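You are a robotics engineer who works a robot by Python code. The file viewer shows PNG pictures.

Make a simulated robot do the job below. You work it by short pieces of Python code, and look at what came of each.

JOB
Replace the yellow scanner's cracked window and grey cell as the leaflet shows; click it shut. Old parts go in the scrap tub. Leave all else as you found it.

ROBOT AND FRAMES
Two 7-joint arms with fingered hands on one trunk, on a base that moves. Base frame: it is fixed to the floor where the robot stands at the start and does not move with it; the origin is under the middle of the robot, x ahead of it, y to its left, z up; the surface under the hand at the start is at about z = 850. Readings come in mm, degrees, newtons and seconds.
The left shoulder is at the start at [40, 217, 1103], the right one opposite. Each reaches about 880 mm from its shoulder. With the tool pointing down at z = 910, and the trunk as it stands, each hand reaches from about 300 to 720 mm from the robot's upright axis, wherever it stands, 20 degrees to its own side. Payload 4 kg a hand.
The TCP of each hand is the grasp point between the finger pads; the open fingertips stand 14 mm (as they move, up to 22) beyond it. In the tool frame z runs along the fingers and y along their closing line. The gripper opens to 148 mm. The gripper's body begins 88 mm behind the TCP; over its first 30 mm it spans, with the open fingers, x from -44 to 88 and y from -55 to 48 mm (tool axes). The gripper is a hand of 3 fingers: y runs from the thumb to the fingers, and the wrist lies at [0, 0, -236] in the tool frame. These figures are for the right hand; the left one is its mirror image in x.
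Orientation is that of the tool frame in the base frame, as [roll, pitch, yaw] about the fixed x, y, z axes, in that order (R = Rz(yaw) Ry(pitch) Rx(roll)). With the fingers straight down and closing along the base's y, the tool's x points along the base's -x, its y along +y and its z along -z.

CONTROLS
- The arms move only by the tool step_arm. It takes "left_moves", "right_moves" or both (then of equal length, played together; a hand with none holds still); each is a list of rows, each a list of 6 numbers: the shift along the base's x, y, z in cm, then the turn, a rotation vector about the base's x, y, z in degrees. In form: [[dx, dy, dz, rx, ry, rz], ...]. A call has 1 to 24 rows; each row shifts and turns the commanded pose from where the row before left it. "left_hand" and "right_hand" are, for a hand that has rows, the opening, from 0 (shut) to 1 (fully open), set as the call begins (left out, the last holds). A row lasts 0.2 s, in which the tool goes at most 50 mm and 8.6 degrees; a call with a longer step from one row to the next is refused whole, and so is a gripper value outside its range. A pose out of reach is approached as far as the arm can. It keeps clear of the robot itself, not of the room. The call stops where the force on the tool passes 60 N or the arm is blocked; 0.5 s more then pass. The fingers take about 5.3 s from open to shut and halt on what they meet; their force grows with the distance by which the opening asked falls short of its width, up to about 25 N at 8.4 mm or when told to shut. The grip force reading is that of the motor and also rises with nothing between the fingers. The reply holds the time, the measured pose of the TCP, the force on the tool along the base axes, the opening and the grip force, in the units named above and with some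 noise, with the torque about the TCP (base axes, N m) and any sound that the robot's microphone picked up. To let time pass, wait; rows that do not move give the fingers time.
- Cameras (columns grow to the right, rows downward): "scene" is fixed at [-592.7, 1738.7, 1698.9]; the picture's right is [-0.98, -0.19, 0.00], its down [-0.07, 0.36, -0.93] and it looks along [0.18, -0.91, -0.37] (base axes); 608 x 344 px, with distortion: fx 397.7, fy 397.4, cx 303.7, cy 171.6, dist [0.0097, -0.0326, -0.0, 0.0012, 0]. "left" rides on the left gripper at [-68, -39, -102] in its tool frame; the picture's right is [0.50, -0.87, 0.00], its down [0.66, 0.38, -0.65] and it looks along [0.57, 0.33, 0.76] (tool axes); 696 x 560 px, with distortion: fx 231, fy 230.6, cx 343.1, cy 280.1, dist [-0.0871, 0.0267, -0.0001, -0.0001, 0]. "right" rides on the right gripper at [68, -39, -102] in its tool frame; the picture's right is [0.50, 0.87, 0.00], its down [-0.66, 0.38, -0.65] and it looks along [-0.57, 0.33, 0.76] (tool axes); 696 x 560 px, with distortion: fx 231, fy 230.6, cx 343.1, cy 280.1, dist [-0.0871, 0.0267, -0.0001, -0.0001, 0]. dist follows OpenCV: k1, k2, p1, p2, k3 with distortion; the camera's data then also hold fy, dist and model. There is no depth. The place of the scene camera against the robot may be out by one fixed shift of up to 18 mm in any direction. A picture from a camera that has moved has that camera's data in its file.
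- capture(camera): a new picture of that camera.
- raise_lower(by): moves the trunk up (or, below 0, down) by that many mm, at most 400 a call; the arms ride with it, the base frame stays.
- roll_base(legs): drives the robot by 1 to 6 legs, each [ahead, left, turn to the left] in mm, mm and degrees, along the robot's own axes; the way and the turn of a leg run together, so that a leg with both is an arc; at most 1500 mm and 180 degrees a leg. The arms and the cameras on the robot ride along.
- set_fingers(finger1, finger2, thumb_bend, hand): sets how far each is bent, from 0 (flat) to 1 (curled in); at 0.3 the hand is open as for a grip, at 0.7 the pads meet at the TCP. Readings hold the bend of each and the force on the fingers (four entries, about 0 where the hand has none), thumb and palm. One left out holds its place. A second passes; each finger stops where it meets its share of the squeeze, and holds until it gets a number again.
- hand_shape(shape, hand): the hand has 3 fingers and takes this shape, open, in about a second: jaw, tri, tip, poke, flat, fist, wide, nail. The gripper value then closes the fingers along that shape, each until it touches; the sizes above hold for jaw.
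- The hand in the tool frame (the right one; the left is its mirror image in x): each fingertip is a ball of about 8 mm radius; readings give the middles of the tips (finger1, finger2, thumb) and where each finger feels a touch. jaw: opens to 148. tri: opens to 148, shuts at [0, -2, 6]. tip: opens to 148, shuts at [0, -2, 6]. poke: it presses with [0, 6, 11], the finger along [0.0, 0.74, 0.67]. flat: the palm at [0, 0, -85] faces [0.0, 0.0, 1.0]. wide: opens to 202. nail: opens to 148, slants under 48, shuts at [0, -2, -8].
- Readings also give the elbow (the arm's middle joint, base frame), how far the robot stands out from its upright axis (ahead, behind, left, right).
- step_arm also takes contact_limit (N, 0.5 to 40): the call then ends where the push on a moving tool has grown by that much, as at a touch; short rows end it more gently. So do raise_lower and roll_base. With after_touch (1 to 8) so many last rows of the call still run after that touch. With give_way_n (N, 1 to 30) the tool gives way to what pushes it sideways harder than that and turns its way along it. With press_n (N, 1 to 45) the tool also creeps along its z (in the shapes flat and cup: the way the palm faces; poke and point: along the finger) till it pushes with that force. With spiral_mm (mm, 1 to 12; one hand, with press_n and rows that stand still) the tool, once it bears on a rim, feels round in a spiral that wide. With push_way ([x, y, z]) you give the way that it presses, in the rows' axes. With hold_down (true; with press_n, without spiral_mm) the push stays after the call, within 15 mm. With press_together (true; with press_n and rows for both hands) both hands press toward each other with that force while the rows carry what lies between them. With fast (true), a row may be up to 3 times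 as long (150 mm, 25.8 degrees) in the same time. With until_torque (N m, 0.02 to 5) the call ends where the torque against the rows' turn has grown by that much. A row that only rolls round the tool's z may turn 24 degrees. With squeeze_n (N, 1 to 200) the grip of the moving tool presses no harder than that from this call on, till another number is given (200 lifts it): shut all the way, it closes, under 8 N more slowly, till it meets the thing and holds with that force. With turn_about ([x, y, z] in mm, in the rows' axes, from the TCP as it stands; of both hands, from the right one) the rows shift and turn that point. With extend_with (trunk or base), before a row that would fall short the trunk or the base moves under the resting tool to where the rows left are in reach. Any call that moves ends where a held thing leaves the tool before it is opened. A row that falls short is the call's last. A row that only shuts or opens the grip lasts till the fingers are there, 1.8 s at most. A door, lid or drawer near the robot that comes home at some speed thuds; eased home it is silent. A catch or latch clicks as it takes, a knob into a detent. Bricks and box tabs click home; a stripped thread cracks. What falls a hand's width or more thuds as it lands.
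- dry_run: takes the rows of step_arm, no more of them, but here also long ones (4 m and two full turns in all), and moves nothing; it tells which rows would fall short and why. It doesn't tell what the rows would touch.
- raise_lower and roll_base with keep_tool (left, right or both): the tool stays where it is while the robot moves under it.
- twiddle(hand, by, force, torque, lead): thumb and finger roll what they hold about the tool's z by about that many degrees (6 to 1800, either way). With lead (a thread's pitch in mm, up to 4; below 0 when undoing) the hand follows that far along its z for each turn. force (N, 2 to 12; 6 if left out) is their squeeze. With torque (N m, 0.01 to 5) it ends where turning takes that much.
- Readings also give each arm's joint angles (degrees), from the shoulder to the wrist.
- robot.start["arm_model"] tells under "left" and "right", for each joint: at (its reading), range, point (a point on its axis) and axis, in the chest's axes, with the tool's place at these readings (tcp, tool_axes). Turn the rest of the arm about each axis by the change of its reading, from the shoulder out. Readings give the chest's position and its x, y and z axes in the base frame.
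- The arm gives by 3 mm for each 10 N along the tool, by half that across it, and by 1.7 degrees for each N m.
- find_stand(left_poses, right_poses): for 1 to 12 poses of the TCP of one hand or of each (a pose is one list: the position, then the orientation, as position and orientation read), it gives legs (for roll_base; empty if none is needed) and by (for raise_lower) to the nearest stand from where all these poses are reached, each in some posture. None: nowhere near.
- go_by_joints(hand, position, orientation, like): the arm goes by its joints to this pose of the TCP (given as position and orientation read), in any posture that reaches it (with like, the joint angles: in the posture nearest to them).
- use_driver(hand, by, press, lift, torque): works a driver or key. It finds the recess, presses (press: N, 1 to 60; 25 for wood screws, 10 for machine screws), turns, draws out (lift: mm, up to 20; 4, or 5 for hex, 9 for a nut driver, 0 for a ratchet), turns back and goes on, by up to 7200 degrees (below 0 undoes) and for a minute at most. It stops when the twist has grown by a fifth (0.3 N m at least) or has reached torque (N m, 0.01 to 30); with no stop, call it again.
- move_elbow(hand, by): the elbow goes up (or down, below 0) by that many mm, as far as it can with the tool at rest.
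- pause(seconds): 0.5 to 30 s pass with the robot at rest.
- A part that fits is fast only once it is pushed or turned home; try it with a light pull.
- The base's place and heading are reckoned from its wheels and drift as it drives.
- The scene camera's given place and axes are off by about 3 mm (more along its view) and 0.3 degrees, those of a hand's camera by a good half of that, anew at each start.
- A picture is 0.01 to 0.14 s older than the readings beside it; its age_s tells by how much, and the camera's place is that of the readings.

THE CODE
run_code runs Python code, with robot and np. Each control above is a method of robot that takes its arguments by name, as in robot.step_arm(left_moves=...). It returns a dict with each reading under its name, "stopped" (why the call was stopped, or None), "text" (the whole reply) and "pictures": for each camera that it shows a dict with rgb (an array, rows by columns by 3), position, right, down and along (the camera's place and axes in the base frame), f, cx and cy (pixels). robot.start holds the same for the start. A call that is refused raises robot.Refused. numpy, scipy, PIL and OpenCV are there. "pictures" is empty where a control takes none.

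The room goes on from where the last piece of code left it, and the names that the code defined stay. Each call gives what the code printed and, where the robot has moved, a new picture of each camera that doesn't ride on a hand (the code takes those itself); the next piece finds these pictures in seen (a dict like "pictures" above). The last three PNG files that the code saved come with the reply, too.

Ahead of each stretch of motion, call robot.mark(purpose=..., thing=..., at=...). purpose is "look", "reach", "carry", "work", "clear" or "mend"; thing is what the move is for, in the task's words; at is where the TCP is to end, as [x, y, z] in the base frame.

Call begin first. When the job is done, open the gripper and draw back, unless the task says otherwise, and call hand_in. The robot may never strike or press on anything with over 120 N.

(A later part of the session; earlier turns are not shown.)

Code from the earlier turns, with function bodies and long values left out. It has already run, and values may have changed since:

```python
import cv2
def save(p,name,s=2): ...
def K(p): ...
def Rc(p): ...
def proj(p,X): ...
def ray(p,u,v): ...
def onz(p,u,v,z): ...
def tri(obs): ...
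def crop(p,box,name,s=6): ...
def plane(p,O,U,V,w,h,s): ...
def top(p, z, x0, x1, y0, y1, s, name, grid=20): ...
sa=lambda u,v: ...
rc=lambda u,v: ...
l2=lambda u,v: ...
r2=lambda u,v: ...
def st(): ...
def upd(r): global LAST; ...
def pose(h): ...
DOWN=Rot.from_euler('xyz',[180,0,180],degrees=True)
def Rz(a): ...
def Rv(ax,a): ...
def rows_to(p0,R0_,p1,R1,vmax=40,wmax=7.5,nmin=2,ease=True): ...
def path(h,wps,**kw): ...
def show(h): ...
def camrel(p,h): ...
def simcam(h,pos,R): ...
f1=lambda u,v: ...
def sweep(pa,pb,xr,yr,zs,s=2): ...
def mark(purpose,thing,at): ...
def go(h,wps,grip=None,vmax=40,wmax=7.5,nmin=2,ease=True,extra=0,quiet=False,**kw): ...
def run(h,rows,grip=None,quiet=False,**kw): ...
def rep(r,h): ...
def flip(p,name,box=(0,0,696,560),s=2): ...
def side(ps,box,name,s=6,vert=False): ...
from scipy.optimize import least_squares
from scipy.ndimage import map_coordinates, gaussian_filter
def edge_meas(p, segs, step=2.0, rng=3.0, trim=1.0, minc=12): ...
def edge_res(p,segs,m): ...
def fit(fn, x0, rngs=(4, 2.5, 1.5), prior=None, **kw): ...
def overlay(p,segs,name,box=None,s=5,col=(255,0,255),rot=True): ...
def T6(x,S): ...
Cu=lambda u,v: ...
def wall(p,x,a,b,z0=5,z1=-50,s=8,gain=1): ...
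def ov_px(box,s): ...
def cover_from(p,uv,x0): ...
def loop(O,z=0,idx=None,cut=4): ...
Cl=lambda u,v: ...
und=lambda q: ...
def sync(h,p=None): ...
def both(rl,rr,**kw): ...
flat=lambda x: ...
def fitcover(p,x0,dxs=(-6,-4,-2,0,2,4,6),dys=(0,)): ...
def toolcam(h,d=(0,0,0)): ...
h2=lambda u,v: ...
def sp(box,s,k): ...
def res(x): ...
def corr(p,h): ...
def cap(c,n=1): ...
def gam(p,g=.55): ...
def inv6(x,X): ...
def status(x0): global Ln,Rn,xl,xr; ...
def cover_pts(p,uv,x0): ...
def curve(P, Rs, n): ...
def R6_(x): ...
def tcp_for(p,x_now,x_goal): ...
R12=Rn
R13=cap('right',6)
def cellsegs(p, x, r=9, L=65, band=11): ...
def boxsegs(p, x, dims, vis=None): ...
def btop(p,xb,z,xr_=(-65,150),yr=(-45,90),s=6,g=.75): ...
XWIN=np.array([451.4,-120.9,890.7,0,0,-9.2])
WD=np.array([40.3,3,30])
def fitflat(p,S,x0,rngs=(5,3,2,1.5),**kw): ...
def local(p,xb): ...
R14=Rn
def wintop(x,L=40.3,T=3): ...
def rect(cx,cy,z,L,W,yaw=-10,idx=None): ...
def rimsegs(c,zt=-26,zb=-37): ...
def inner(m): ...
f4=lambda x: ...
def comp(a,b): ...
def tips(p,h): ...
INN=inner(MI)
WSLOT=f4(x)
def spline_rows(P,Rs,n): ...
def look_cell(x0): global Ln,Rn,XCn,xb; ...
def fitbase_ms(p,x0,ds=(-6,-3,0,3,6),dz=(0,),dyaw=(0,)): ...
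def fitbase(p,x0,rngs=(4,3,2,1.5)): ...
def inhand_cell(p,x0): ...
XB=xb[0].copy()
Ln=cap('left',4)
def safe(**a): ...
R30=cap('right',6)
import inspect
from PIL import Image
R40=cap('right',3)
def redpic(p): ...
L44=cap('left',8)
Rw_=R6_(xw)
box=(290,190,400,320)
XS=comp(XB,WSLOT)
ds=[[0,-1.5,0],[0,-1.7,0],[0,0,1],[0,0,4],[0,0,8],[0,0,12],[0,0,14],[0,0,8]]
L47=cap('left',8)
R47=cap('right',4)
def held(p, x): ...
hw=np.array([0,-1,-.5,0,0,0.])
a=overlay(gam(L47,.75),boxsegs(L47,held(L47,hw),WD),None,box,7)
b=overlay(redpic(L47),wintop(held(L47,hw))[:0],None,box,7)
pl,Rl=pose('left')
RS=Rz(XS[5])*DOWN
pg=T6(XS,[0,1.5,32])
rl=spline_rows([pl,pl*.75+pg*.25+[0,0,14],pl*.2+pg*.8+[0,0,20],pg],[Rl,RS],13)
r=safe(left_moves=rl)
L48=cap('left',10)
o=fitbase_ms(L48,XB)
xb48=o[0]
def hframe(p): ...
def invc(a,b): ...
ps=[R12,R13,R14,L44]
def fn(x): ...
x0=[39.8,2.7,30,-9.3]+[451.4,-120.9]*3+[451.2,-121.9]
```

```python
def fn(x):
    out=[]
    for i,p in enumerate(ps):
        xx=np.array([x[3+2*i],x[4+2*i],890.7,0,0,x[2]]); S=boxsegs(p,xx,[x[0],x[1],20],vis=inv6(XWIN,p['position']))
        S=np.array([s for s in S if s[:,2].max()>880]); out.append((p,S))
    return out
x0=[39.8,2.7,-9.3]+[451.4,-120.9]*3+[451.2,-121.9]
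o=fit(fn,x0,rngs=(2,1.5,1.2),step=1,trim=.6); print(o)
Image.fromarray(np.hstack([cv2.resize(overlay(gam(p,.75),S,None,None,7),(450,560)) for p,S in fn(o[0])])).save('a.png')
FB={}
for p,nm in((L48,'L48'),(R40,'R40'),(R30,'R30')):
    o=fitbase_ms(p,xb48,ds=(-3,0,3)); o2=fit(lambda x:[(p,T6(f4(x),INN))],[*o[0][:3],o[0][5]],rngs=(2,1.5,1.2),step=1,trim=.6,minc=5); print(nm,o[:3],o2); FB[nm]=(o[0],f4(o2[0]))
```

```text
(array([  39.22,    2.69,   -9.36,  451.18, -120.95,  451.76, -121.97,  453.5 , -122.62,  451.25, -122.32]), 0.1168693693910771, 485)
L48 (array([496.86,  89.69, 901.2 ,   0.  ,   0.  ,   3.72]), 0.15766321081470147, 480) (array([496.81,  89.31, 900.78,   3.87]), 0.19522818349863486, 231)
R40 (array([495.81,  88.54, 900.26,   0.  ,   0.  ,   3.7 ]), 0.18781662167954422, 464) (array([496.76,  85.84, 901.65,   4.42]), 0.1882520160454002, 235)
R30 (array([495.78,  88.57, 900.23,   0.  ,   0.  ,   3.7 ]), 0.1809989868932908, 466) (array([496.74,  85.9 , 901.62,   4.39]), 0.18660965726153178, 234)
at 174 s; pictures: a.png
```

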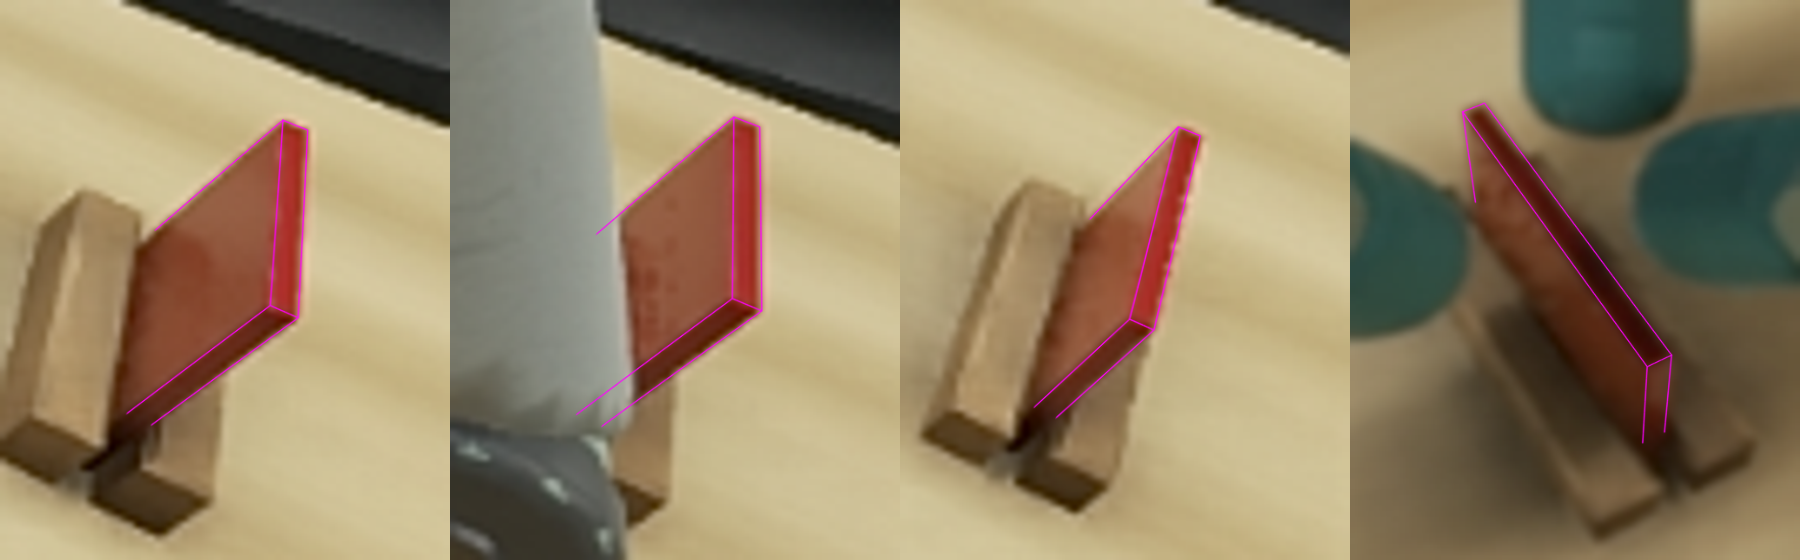

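```python
WD2=np.array([39.3,2.7,29.6])
def relpic(p,xb):
    q=dict(p); Rm=R6_(xb).inv(); q['position']=inv6(xb,p['position'])
    for k in('right','down','along'): q[k]=Rm.apply(p[k])
    return q
qa=relpic(L48,comp(FB['L48'][0],WSLOT)); qb=relpic(R40,comp(FB['R40'][0],WSLOT))
fa=ov_px((295,165,395,285),9); fb=ov_px((185,245,275,325),11)
print('near notch',tri([(qa,*fa(585,808)),(qb,*fb(805,405))]))
print('near inner-back top corner',tri([(qa,*fa(545,895)),(qb,*fb(800,447))]))
print('far inner prong foot',tri([(qa,*fa(318,545)),(qb,*fb(428,288))]))
print('far slot foot',onz(qa,*fa(375,512),-29.6),onz(qb,*fb(480,258),-29.6))
for z in(-10,-12,-14): print(z,'near',onz(qa,*fa(585,808),z),onz(qa,*fa(597,838),z),onz(qb,*fb(805,405),z),'far',onz(qb,*fb(510,138),z))
def winsegs(x,D=WD2,hb=None):
    L,T,H=D; l,t=L/2,T/2; Hn=H if hb is None else hb
    S=[[(-l,t,0),(l,t,0)],[(l,-t,0),(l,-t,-Hn)],[(l,t,0),(l,t,-Hn)],[(-l,-t,0),(-l,-t,-11)],[(-l,-t,0),(-l,t,0)],[(10,-t,0),(l,-t,0)],[(-l,-t,0),(-6,-t,0)]]
    if hb is None: S+=[[(l,-t,-H),(l,t,-H)],[(2,-t,-H),(l,-t,-H)]]
    return T6(x,np.array(S,float))
def fitwin(p,h0,hb=None,D=WD2):
    pri=lambda x:np.repeat([(T6(x,[0,0,-5.6])[1]+1.75)*.12,(x[2]+.3)*.1,x[4]*.03],10)
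    return fit(lambda x:[(p,winsegs(held(p,x),D,hb))],h0,rngs=(2.5,2,1.5,1.2),step=.7,trim=.5,minc=4,prior=pri)
h0=np.array([0,-1,-.5,-2,0,-1.]); ims=[]
for p in (L47,L48):
    o=fitwin(p,h0); print(o,'bottom centre in hand',T6(o[0],[0,0,-29.6])); ims.append(overlay(gam(p,.7),winsegs(held(p,o[0])),None,(310,205,380,300),9))
hw=o[0]; print('window in slot frame',invc(comp(FB['L48'][0],WSLOT),held(L48,hw)))
Image.fromarray(np.hstack(ims)).save('a.png')
```

```text
near notch (array([ 19.2 ,  -1.26, -12.19]), [array([0.2, 0.3]), array([-0.1, -0.2])])
near inner-back top corner (array([ 23.17,  -7.19, -10.85]), [array([0.4, 0.6]), array([-0.3, -0.3])])
far inner prong foot (array([-16.41,  -4.74, -29.29]), [array([-0.1, -0.1]), array([0. , 0.1])])
far slot foot [-16.97   1.08 -29.6 ] [-17.31   3.62 -29.6 ]
-10 near [ 20.07  -1.77 -10.  ] [ 22.28  -2.18 -10.  ] [ 19.83  -3.79 -10.  ] far [-16.99  -3.23 -10.  ]
-12 near [ 19.49  -1.29 -12.  ] [ 21.73  -1.71 -12.  ] [ 19.04  -1.44 -12.  ] far [-18.24  -0.87 -12.  ]
-14 near [ 18.91  -0.82 -14.  ] [ 21.18  -1.25 -14.  ] [ 18.25   0.91 -14.  ] far [-19.5    1.49 -14.  ]
(array([-0.41, -0.64, -0.79, -1.98,  0.23, -1.93]), 0.10872257076294206, 237) bottom centre in hand [ -0.57  -1.65 -30.38]
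(array([-0.44, -0.56, -1.03, -2.12,  0.45, -1.89]), 0.1013363974498433, 232) bottom centre in hand [ -0.7   -1.65 -30.61]
window in slot frame [-8.3   4.59 29.24 -2.1   0.54 -2.1 ]
at 174 s; pictures: a.png
```

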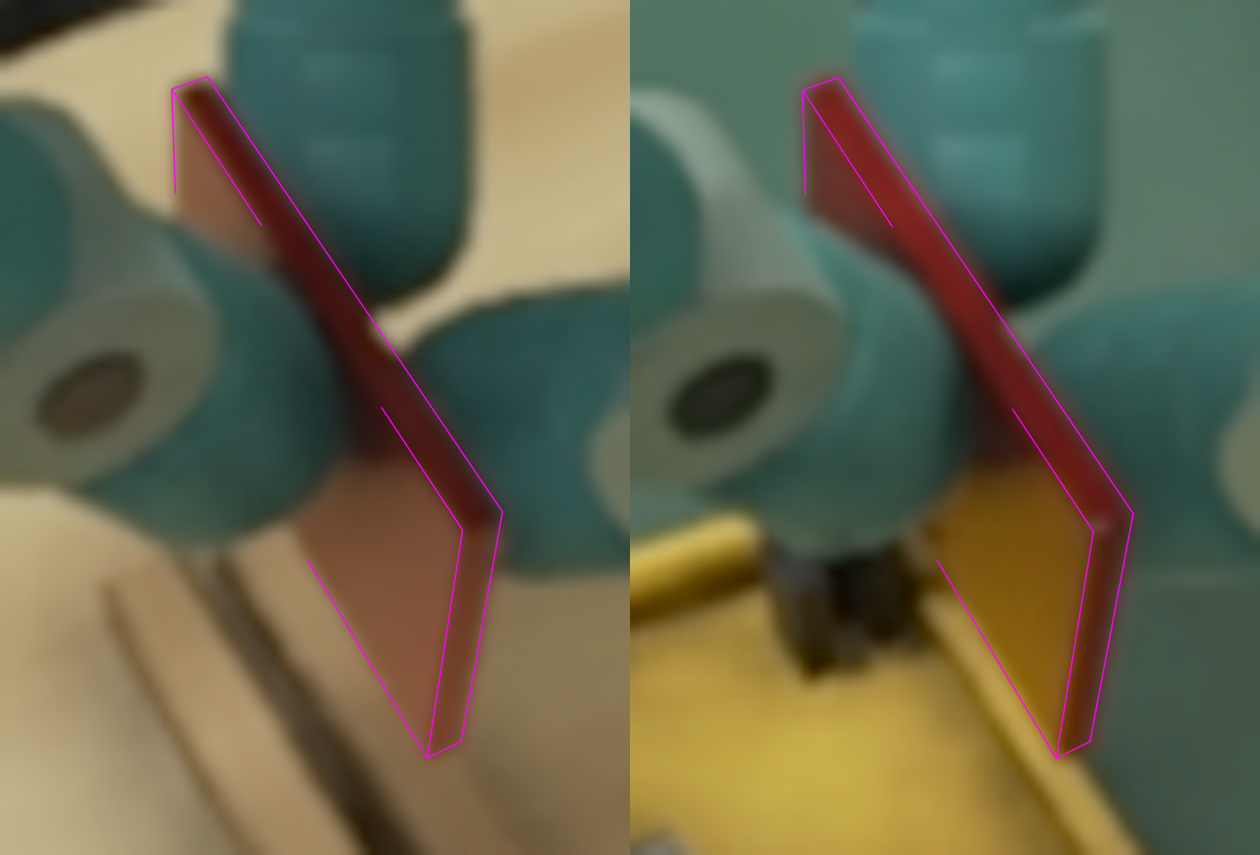

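```python
def onx(p,u,v,x):
    d=ray(p,u,v); return p['position']+d*(x-p['position'][0])/d[0]
print([onx(qa,*fa(*q),-17) for q in((338,470),(378,470),(300,480),(420,470))])
WS2=comp(WSLOT,np.array([.2,-.7,0,0,0,-.6]))
xs=comp(FB['L48'][0],WS2)
pg,Rg=tcp_for(L48,held(L48,hw),comp(xs,np.array([0,0,19.5,0,0,0])))
print(pg,Rg.as_euler('xyz',degrees=True))
sync('left',L48); mark('carry','new window',pg-[0,0,19.5])
r=go('left',[(pg,Rg)],vmax=6,nmin=4)
def look_win(hb=None):
    global Ln,xbn,hw,xs,wrel
    Ln=cap('left',10); o=fitbase_ms(Ln,xbn,ds=(-2,0,2)); xbn=o[0]; xs=comp(xbn,WS2)
    ow=fitwin(Ln,hw,hb); hw=ow[0]; wrel=invc(xs,held(Ln,hw))
    print('base',o[:3],'\nin hand',ow,'\nwindow in slot frame',wrel,'bottom ends',T6(wrel,[[19.6,0,-29.6],[-19.6,0,-29.6]]))
    bx=(305,175,385,300)
    Image.fromarray(np.hstack([overlay(gam(Ln,.6),np.concatenate([winsegs(held(Ln,hw)),boxsegs(Ln,xs,WD2)]),None,bx,8),overlay(gam(Ln,.6),np.zeros((0,2,3)),None,bx,8)])).save('a.png')
xbn=FB['L48'][0]; look_win()
```

```text
[array([-17.  ,  -2.01, -19.45]), array([-17.  ,   1.64, -22.73]), array([-17.  ,  -5.45, -18.02]), array([-17.  ,   5.64, -26.34])]
[604.42 162.36 917.31] [177.9    0.52 175.64]
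time_s: 175.5 | position: [603.5, 162.0, 915.8] | orientation: [178.0, 0.5, 175.7] | force: [0.5, -0.3, 0.6] | wrist_torque: [0.0, -0.04, 0.0] | grip_width: 2.6 | finger_force: 7.4 | shape: fingers | bend: [0.68, 0.68, 0.69] | finger forces: [3.9, 3.8, 0.1, 0.2, 7.8, 0.1] | fingertips: [[-11.2, 5.6, 6.3], [10.0, 5.6, 5.6], [-0.2, -9.6, 5.1]] | touch: [[-9.8, -0.3, 5.4], [10.0, -0.7, 4.1], [-0.2, -3.6, 6.2]] | joint angles: [98.6, 24.0, -96.3, 71.1, -119.3, 110.2, -83.4] | elbow: [379.6, 336.7, 1150.1] | left joints allow a turn about the tool's z of: [90.0, -270.0] | chest position: [6.7, -0.6, 1101.3]
base (array([495.86,  88.37, 900.16,   0.  ,   0.  ,   3.88]), 0.10788277385568149, 432) 
in hand (array([-0.2 , -0.75, -0.54, -2.2 ,  0.09, -2.12]), 0.1033237265859769, 231) 
window in slot frame [-0.25 -0.22 19.57 -0.22 -0.38 -0.43] bottom ends [[ 19.55  -0.49  -9.9 ]
 [-19.65  -0.19 -10.16]]
at 176 s; pictures: scene, a.png
```

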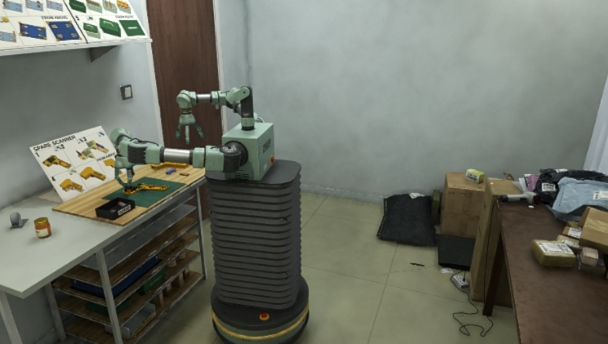

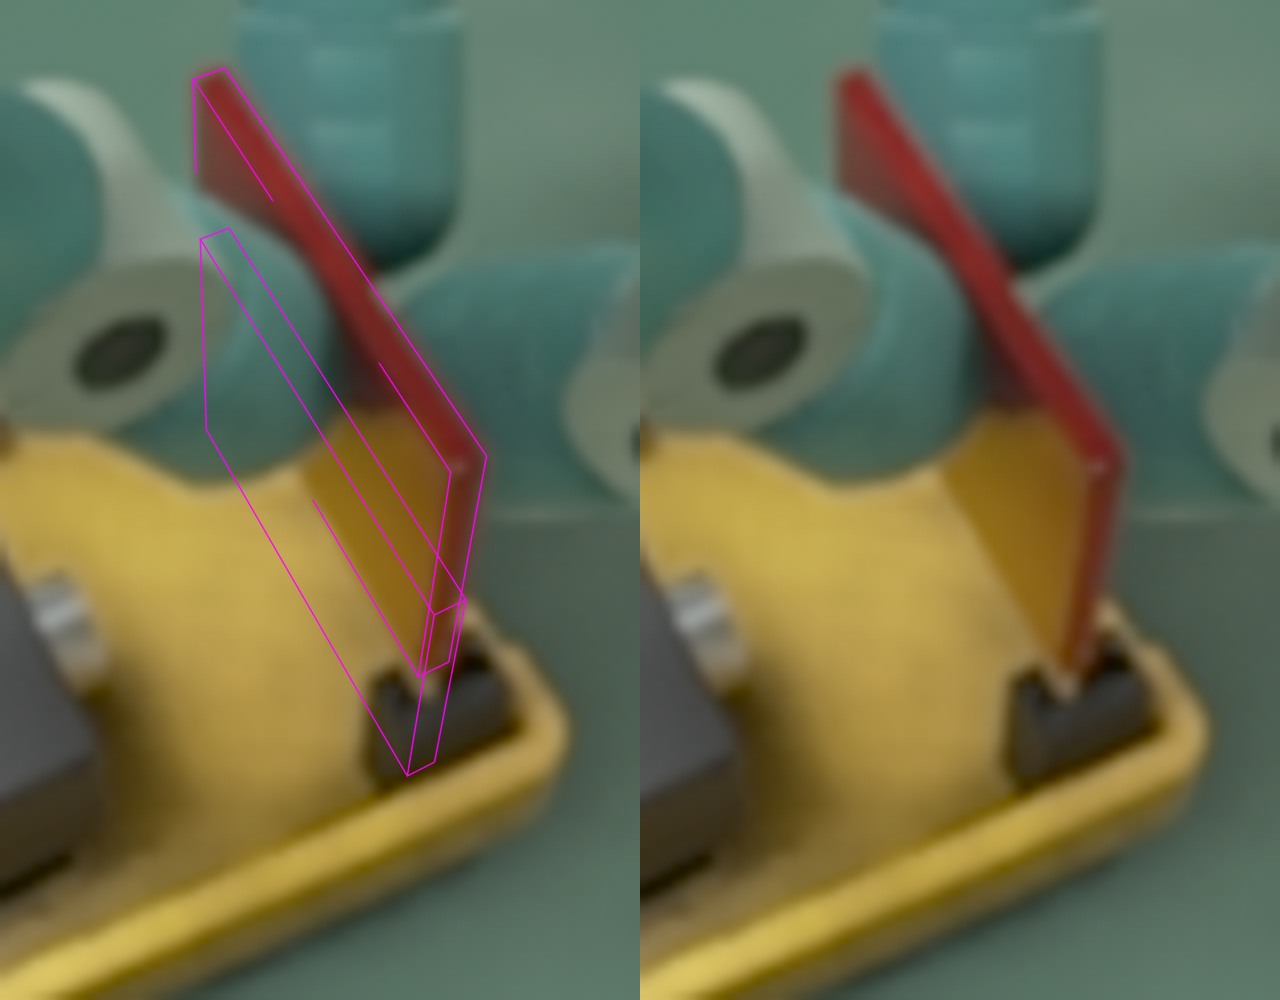

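```python
rows=[[.02,.02,-.2,0,0,0]]+[[0,0,-.2,0,0,0]]*7+[[0,0,-.1,0,0,0]]*5
r=run('left',rows,contact_limit=3)
look_win(hb=11)
```

```text
time_s: 178.3 | position: [602.8, 161.7, 899.7] | orientation: [178.0, 0.5, 175.7] | force: [-1.3, 0.9, 1.1] | wrist_torque: [-0.03, 0.0, -0.03] | grip_width: 2.9 | finger_force: 4.7 | shape: fingers | bend: [0.68, 0.68, 0.69] | finger forces: [2.0, 3.1, 0.1, 0.0, 4.8, 0.1] | fingertips: [[-9.1, 7.2, 5.6], [10.6, 6.3, 5.3], [0.2, -8.6, 4.7]] | touch: [[-8.7, 0.2, 6.2], [11.3, -0.1, 5.8], [0.1, -2.8, 4.4]] | joint angles: [97.0, 24.1, -96.3, 71.5, -119.7, 108.6, -82.3] | elbow: [384.2, 337.5, 1141.7] | left joints allow a turn about the tool's z of: [90.0, -270.0] | chest position: [6.4, -0.6, 1101.3] | stopped in row 12 (left hand): the force on the tool changed by as much as was asked; the commanded pose now lies on the row's line, as far along as the tool got
base (array([497.71,  89.37, 900.31,   0.  ,   0.  ,   3.26]), 0.10988993654541446, 401) 
in hand (array([-1.12, -1.52,  1.53,  6.45,  2.53,  2.25]), 0.18339845486557882, 87) 
window in slot frame [-3.93 -0.82  6.13  8.32  1.92  4.61] bottom ends [[ 14.28   4.95 -23.79]
 [-24.77   1.8  -22.48]]
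at 178 s; pictures: scene, a.png
```

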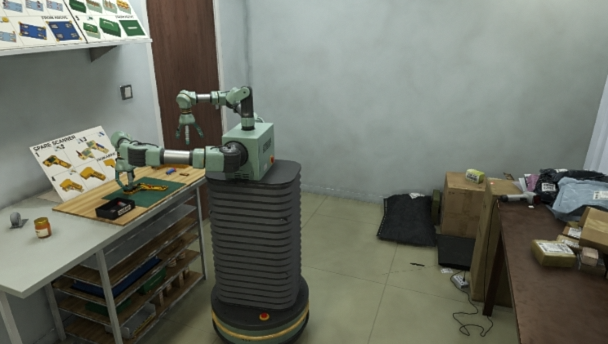

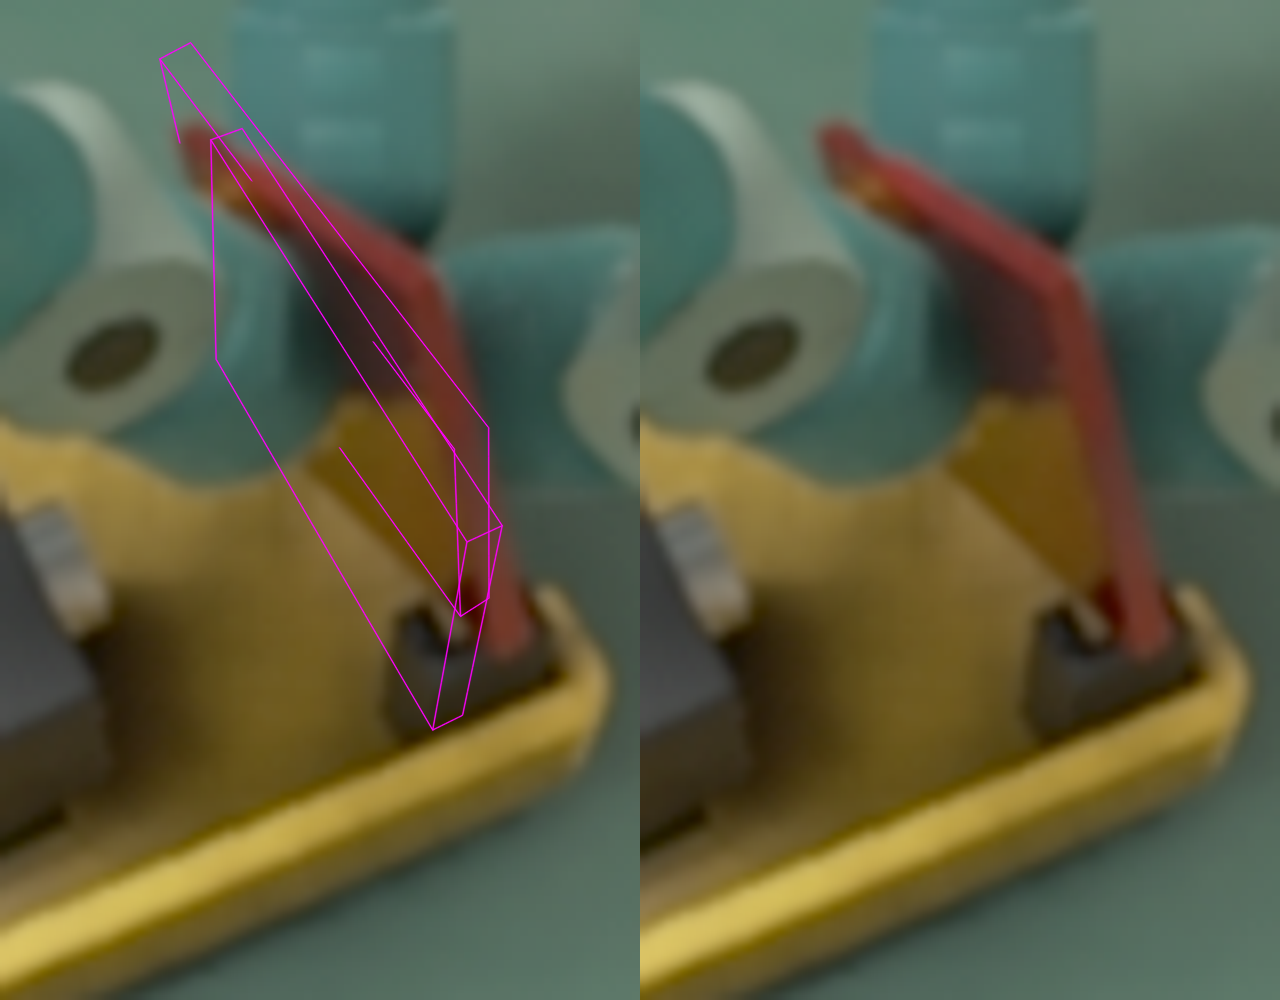

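```python
L49=Ln; xb49=xbn.copy()
f=ov_px((305,175,385,300),8)
obs=[([-19.65,0,0],(192,126)),([19.65,0,0],(420,272)),([19.65,0,-29.6],(511,652))]
def res(x):
    X=held(L49,x)
    e=[proj(L49,T6(X,np.array(P,float)))-f(*q) for P,q in obs]
    a,b=proj(L49,T6(X,np.array([[19.65,-1.35,-29.6],[-10,-1.35,-29.6]]))); d=(b-a)/np.linalg.norm(b-a); q=np.array(f(305,468))-a
    e.append([d[0]*q[1]-d[1]*q[0]])
    e.append(inv6(x,np.array([[10,-.8,-5.5],[-10,-.6,-5.5]]))[:,1]*1.5)
    return np.concatenate(e)
s=least_squares(res,[-5,-1,5,0,-25,0]); print(s.x,s.fun)
hw49=s.x; print('pinch in window frame',inv6(hw49,np.array([[10,-.8,-5.5],[0,-.7,-5.5],[-10,-.6,-5.5]])))
wrel=invc(xs,held(L49,hw49)); print(wrel,T6(wrel,[[19.6,0,-29.6],[-19.6,0,-29.6],[-19.6,0,0]]))
print('tips in slot frame',inv6(xs,tips(L49,'left')))
overlay(gam(L49,.6),boxsegs(L49,held(L49,hw49),WD2),'a.png',(305,175,385,300),8)
R49=cap('right',4); flip(gam(R49,.7),'b.png',(190,330,320,430),8)
```

```text
[ -5.27  -0.68   0.96  -0.45 -29.74  -0.83] [-0.38  0.06  0.01 -0.25 -0.15  0.55  0.34  0.31  0.06]
pinch in window frame [[ 10.05   0.21 -13.19]
 [  1.37   0.12  -8.23]
 [ -7.31   0.04  -3.27]]
[ -8.11  -0.13   5.55   1.75 -30.24   0.36] [[ 23.72   0.97 -10.14]
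 [-10.15   0.76 -29.88]
 [-25.04  -0.23  -4.32]]
tips in slot frame [[  5.99   8.53  -0.61]
 [-13.66   6.84  -0.53]
 [ -2.68  -7.64  -0.32]]
at 178 s; pictures: a.png, b.png
```

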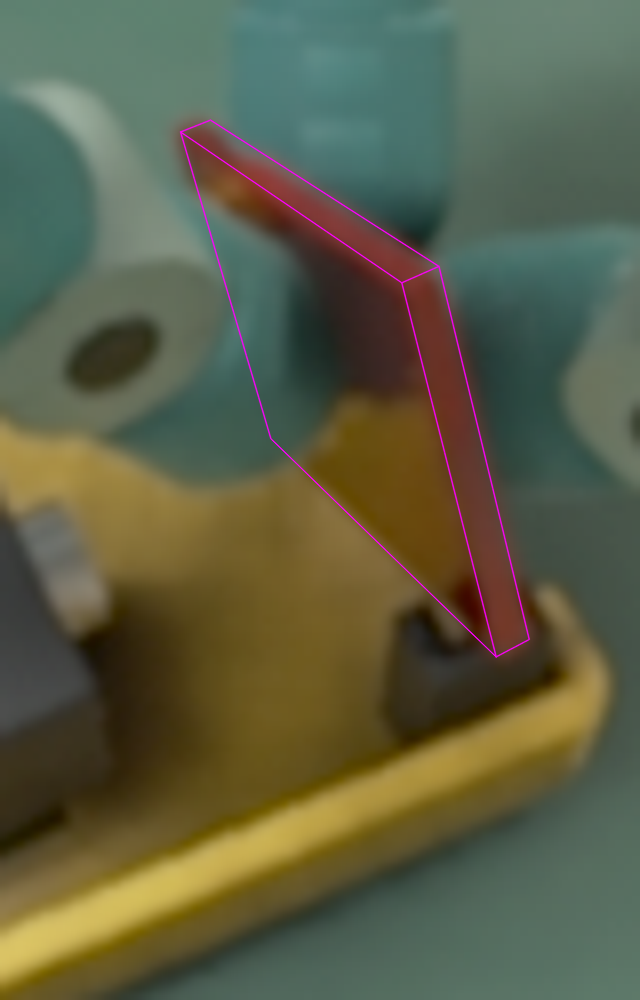

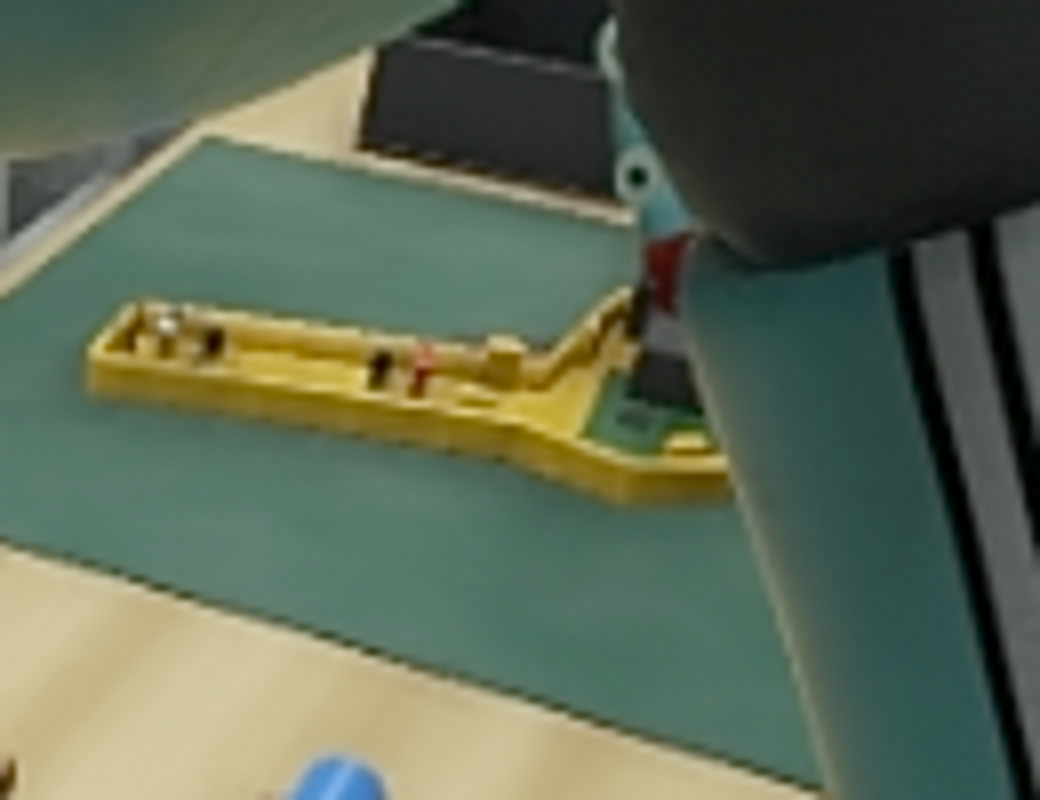

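```python
def zoom(p,X,hw_=16,s=14,g=.5,segs=None):
    u,v=proj(p,X); bx=(int(u-hw_),int(v-hw_),int(u-hw_)+2*hw_,int(v-hw_)+2*hw_)
    q=dict(p); a=p['rgb'].astype(float); a=a+1.2*(a-gaussian_filter(a,(1.3,1.3,0))); q['rgb']=(255*np.clip(a/150,0,1)**g).astype(np.uint8)
    return overlay(q,np.zeros((0,2,3)) if segs is None else segs,None,bx,s),bx
XBs={'L48':FB['L48'][0],'L49':xb49,'R40':FB['R40'][0]}
for nm in('L13','L15','L16','R15','R16','L18'):
    p=globals()[nm]; o=fitbase_ms(p,np.array([493,92,900.4,0,0,3]),ds=(-6,-3,0,3,6),dyaw=(-3,0,3)); XBs[nm]=o[0]; print(nm,o[:3])
ims=[zoom(globals()[nm],T6(comp(XBs[nm],WS2),np.array([20,0,-13.])),g=.7)[0] for nm in XBs]
Image.fromarray(np.vstack([np.hstack(ims[i:i+3]) for i in(0,3,6)])).save('a.png')
```

```text
L13 (array([493.62,  95.31, 899.78,   0.  ,   0.  ,  -2.44]), 0.16552367804232215, 473)
L15 (array([494.75,  94.1 , 901.4 ,   0.  ,   0.  ,  -2.3 ]), 0.1643407002205606, 364)
L16 (array([496.51,  91.75, 899.73,   0.  ,   0.  ,  -1.64]), 0.19680838889797792, 354)
R15 (array([495.04,  95.68, 901.22,   0.  ,   0.  ,  -2.52]), 0.22880665709391027, 305)
R16 (array([496.55,  91.32, 901.46,   0.  ,   0.  ,  -1.89]), 0.19078866525354954, 268)
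L18 (array([496.5 ,  89.95, 901.35,   0.  ,   0.  ,  -1.07]), 0.18878482862215812, 434)
at 178 s; pictures: a.png
```

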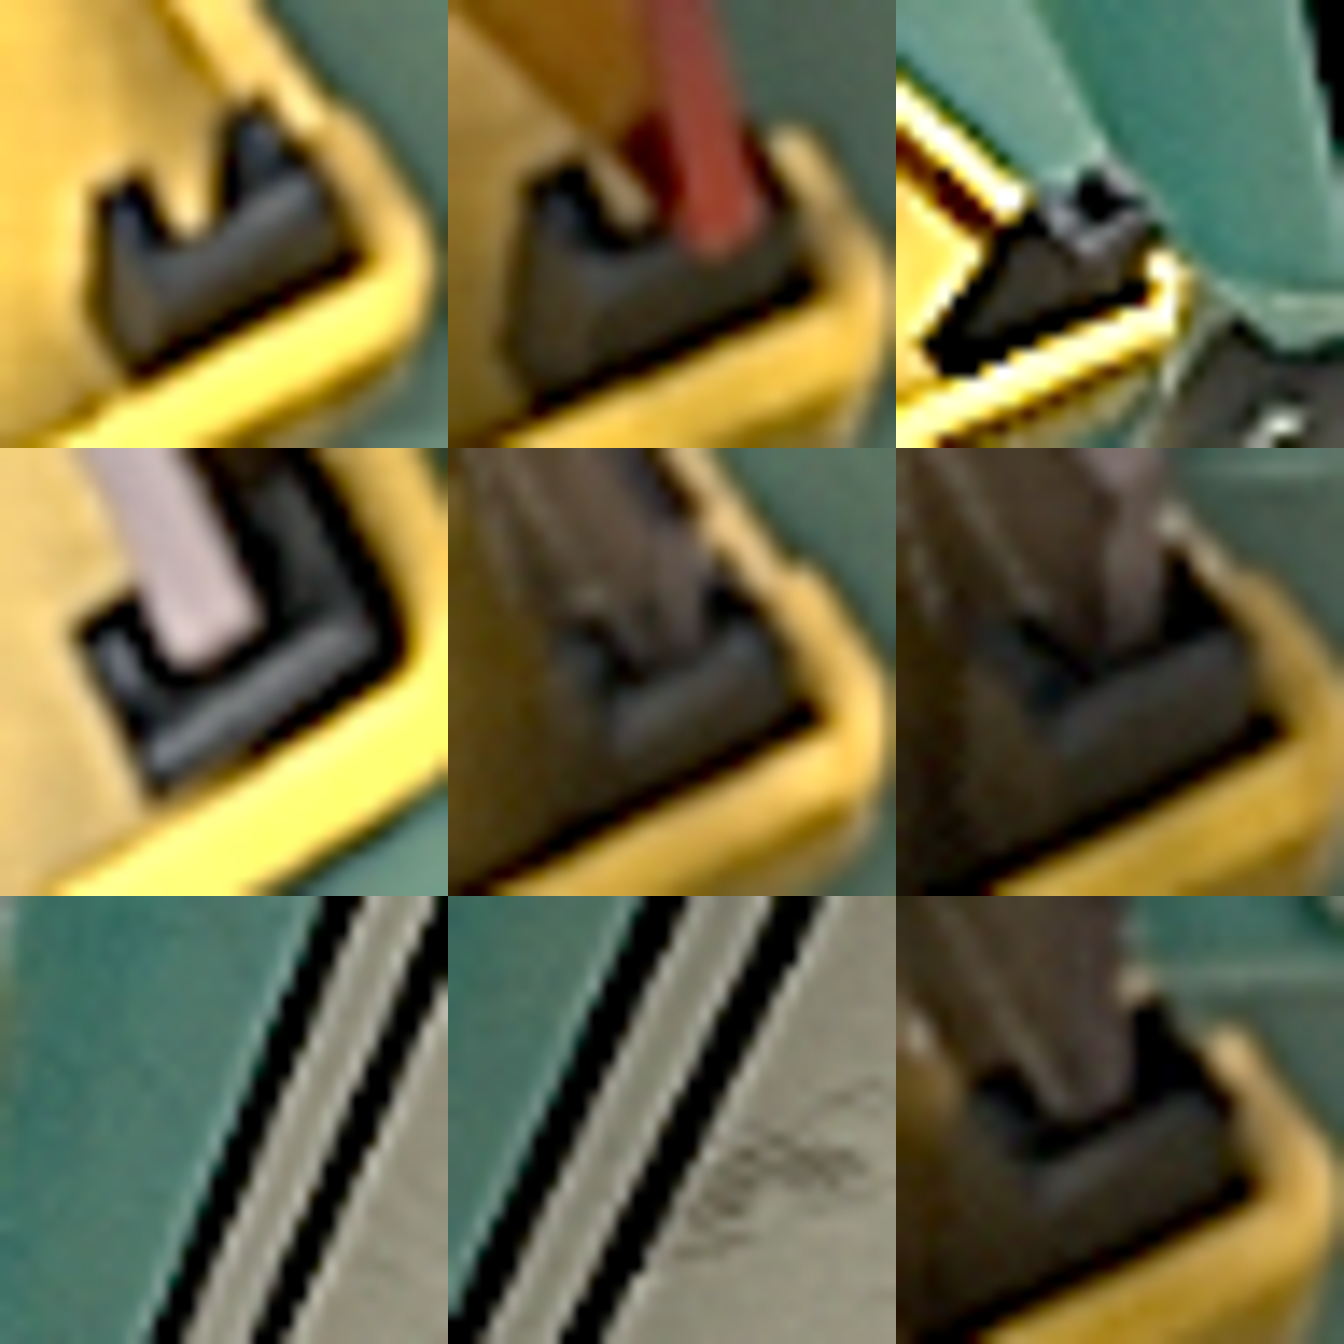

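```python
Q={};Fz={}
for nm in XBs:
    p=globals()[nm]; xs_=comp(XBs[nm],WS2); Q[nm]=relpic(p,xs_); Fz[nm]=ov_px(zoom(p,T6(xs_,np.array([20,0,-13.])))[1],14); print(nm,Q[nm]['position'])
def tr(d): return tri([(Q[n],*Fz[n](*q)) for n,q in d.items()])
print('inner back',tr({'L48':(150,292),'L13':(155,327),'L49':(147,295),'R40':(192,255),'L15':(170,290),'L16':(155,300)}))
print('outer back',tr({'L48':(312,180),'L13':(385,192),'L49':(337,200),'R40':(254,215),'L15':(322,185),'L16':(345,180)}))
print('inner front',tr({'L48':(100,195),'L13':(80,187),'L49':(82,185),'R40':(144,208)}))
ims=[]
for nm in('L48','L13','L49','R40','L15','L16'):
    q=dict(Q[nm]); a=q['rgb'].astype(float); a=a+1.2*(a-gaussian_filter(a,(1.3,1.3,0))); q['rgb']=(255*np.clip(a/150,0,1)**.7).astype(np.uint8)
    ims.append(top(q,-11.5,-28,28,-8,8,16,'t0.png',2))
Image.fromarray(np.hstack(ims)).save('a.png'); import os; os.remove('t0.png')
```

```text
L48 [ 61.81 -34.38 133.29]
L49 [ 67.38 -40.42 107.06]
R40 [  84.54 -189.39  149.3 ]
L13 [ 20.35   3.27 136.67]
L15 [ 69.01 -34.24 129.7 ]
L16 [ 67.14 -36.63 105.96]
R15 [  73.56 -192.46  121.51]
R16 [  67.65 -194.06   76.99]
L18 [ 69.21 -39.96 106.34]
inner back (array([ 22.  ,  -3.82, -13.58]), [array([-0.8, -0.1]), array([ 0.8, -0.1]), array([0. , 0.3]), array([ 0.1, -0. ]), array([ 0.3, -0.1]), array([-0.4,  0. ])])
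outer back (array([ 21.33,   5.48, -14.62]), [array([-0.9, -0.7]), array([2.4, 2.2]), array([0.4, 0.5]), array([-0.8,  0. ]), array([-0.6, -0.5]), array([ 0.1, -0.6])])
inner front (array([ 17.12,  -3.92, -13.14]), [array([-0.3, -0.3]), array([ 0.1, -0.2]), array([-0.3, -0.2]), array([0.4, 0.4])])
at 178 s; pictures: a.png
```

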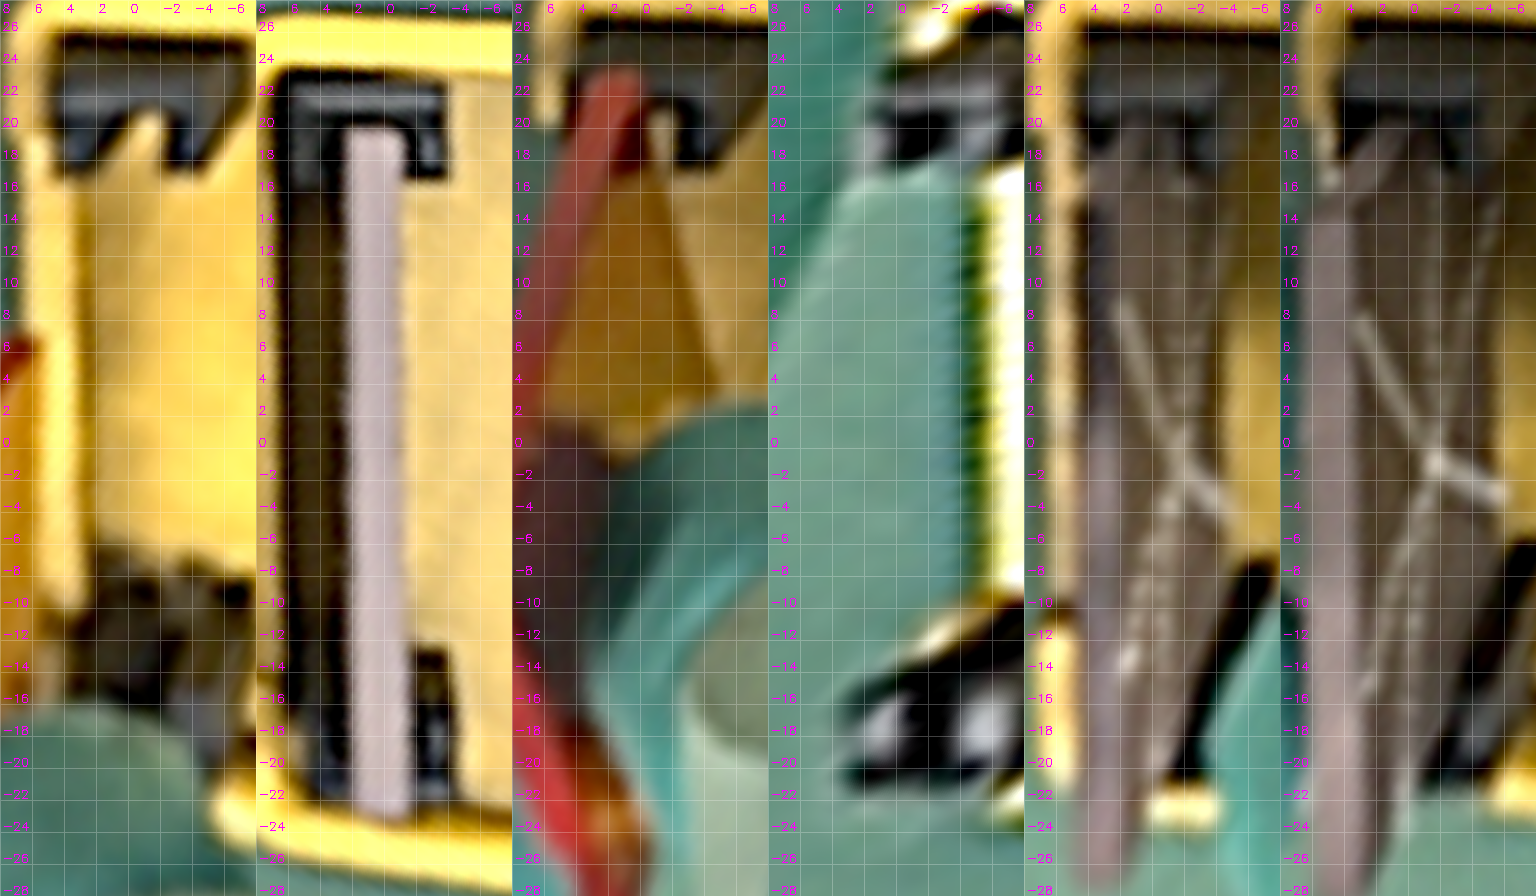

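```python
WS2=comp(WS2,np.array([.1,.6,0,0,0,0])); xs=comp(xb49,WS2); Rs_=R6_(xs)
W=lambda d,w=(0,0,0):list(Rs_.apply(d)/10)+list(Rs_.apply(w))
sync('left',L49); p0,_=pose('left')
mark('mend','new window',p0+Rs_.apply([6,24,-12]))
rows=[W([0,0,3]),W([0,0,6]),W([0,1,4]),W([-2,7,1]),W([-3,9,0]),W([-2,6,-2]),W([0,1,-6]),W([0,0,-5])]
r=run('left',rows)
L50=cap('left',8)
wrel=invc(xs,held(L50,hw49)); print(wrel,T6(wrel,[[19.6,0,-29.6],[-19.6,0,-29.6]]))
overlay(gam(L50,.6),boxsegs(L50,held(L50,hw49),WD2),'a.png',(285,155,435,310),6)
```

```text
time_s: 180.4 | position: [600.2, 187.2, 902.8] | orientation: [178.0, 0.5, 175.7] | force: [0.1, -0.7, -0.9] | wrist_torque: [-0.03, -0.03, -0.01] | grip_width: 3.2 | finger_force: 4.7 | shape: fingers | bend: [0.68, 0.68, 0.69] | finger forces: [2.3, 2.6, 0.0, 0.0, 4.8, 0.1] | fingertips: [[-9.1, 7.2, 5.6], [10.6, 6.3, 5.3], [0.2, -8.6, 4.7]] | touch: [[-9.7, 0.0, 6.5], [10.9, -0.1, 6.5], [0.1, -3.1, 5.5]] | joint angles: [97.7, 27.4, -97.0, 73.3, -119.2, 108.4, -83.7] | elbow: [374.6, 356.2, 1142.9] | left joints allow a turn about the tool's z of: [90.0, -280.0] | chest position: [6.7, -0.4, 1101.3]
[-12.83  23.86   8.3    1.69 -30.25   0.42] [[ 19.    24.97  -7.38]
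 [-14.86  24.72 -27.13]]
at 180 s; pictures: scene, a.png
```

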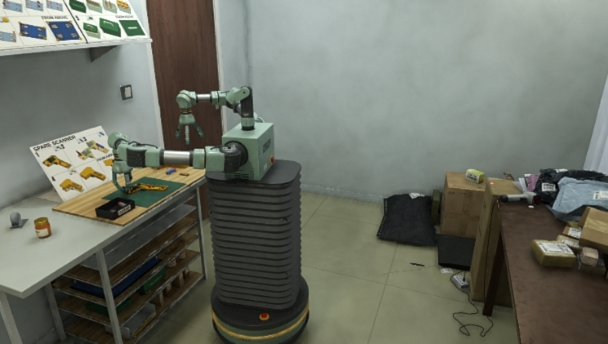

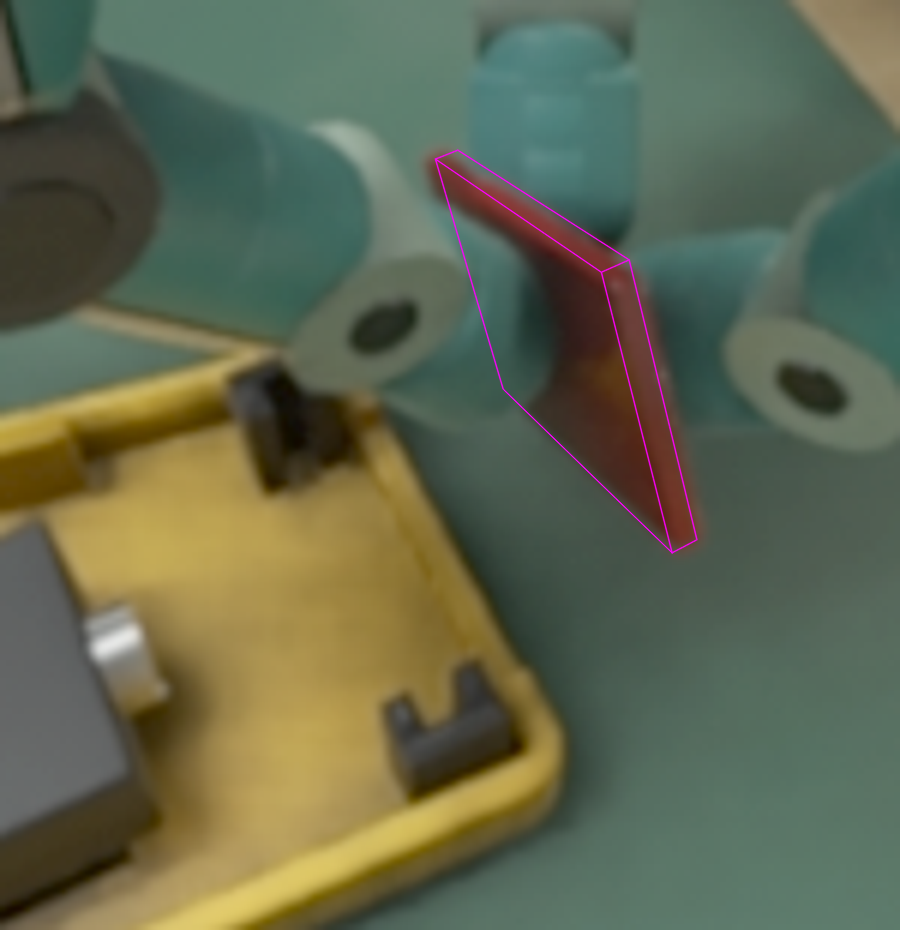

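```python
r=run('left',[W([0,0,-2])]*2+[W([0,0,-1])]*4,contact_limit=1.8)
L51=cap('left',4); wrel=invc(xs,held(L51,hw49)); print(T6(wrel,[[19.6,0,-29.6],[-19.6,0,-29.6]]))
ang=np.radians(np.linspace(14,45,9)); P=30.4*np.stack([np.sin(ang),0*ang,np.cos(ang)],1)
rows=[W(d) for d in np.diff(P,axis=0)]+[[0]*6]
r=run('left',rows,press_n=2.5)
L51=cap('left',8)
hw=np.array([-1.5,-.7,3,-2,0,-1.]); o=fitwin(L51,hw); print(o)
wrel=invc(xs,held(L51,hw)); print(wrel)
Image.fromarray(np.hstack([overlay(gam(L51,.6),S,None,(305,185,385,305),8) for S in(boxsegs(L51,held(L51,hw),WD2),np.zeros((0,2,3)))])).save('a.png')
```

```text
time_s: 182.1 | position: [599.6, 186.2, 897.0] | orientation: [178.0, 0.5, 175.7] | force: [1.1, 0.0, 1.5] | wrist_torque: [-0.05, -0.01, 0.02] | grip_width: 3.2 | finger_force: 5.1 | shape: fingers | bend: [0.68, 0.68, 0.69] | finger forces: [2.2, 2.9, 0.1, 0.0, 5.0, 0.0] | fingertips: [[-10.0, 7.4, 6.0], [10.5, 6.1, 5.6], [0.2, -8.6, 4.7]] | touch: [[-10.1, -0.3, 5.5], [10.2, -0.2, 6.3], [0.7, -3.6, 4.9]] | joint angles: [97.1, 27.4, -96.9, 73.6, -119.4, 107.8, -83.0] | elbow: [376.8, 358.5, 1138.4] | left joints allow a turn about the tool's z of: [90.0, -270.0] | chest position: [6.6, -0.5, 1101.3] | stopped in row 6 (left hand): the force on the tool changed by as much as was asked; the commanded pose now lies on the row's line, as far along as the tool got
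[[ 17.31  23.05 -13.11]
 [-16.56  22.86 -32.84]]
time_s: 184.2 | position: [613.3, 185.3, 891.8] | orientation: [178.0, 0.4, 175.7] | force: [-0.1, 0.0, 1.9] | wrist_torque: [-0.01, 0.05, -0.03] | grip_width: 3.3 | finger_force: 5.1 | shape: fingers | bend: [0.68, 0.68, 0.69] | finger forces: [2.1, 3.1, 0.0, 0.0, 5.1, 0.0] | fingertips: [[-10.0, 7.4, 6.0], [10.5, 6.1, 5.6], [0.2, -8.6, 4.7]] | touch: [[-10.1, 1.2, 5.7], [10.1, -1.5, 6.0], [-0.8, -2.8, 4.8]] | joint angles: [96.5, 25.2, -97.4, 68.5, -118.9, 107.2, -85.6] | elbow: [382.1, 346.3, 1137.5] | left joints allow a turn about the tool's z of: [90.0, -280.0] | chest position: [6.4, -0.5, 1101.3]
(array([-1.8 , -1.01,  2.08, -0.61, -6.55,  3.49]), 0.17637949720248264, 209)
[ 3.38 23.84 -0.56 -0.02 -0.37  1.2 ]
at 184 s; pictures: scene, a.png
```

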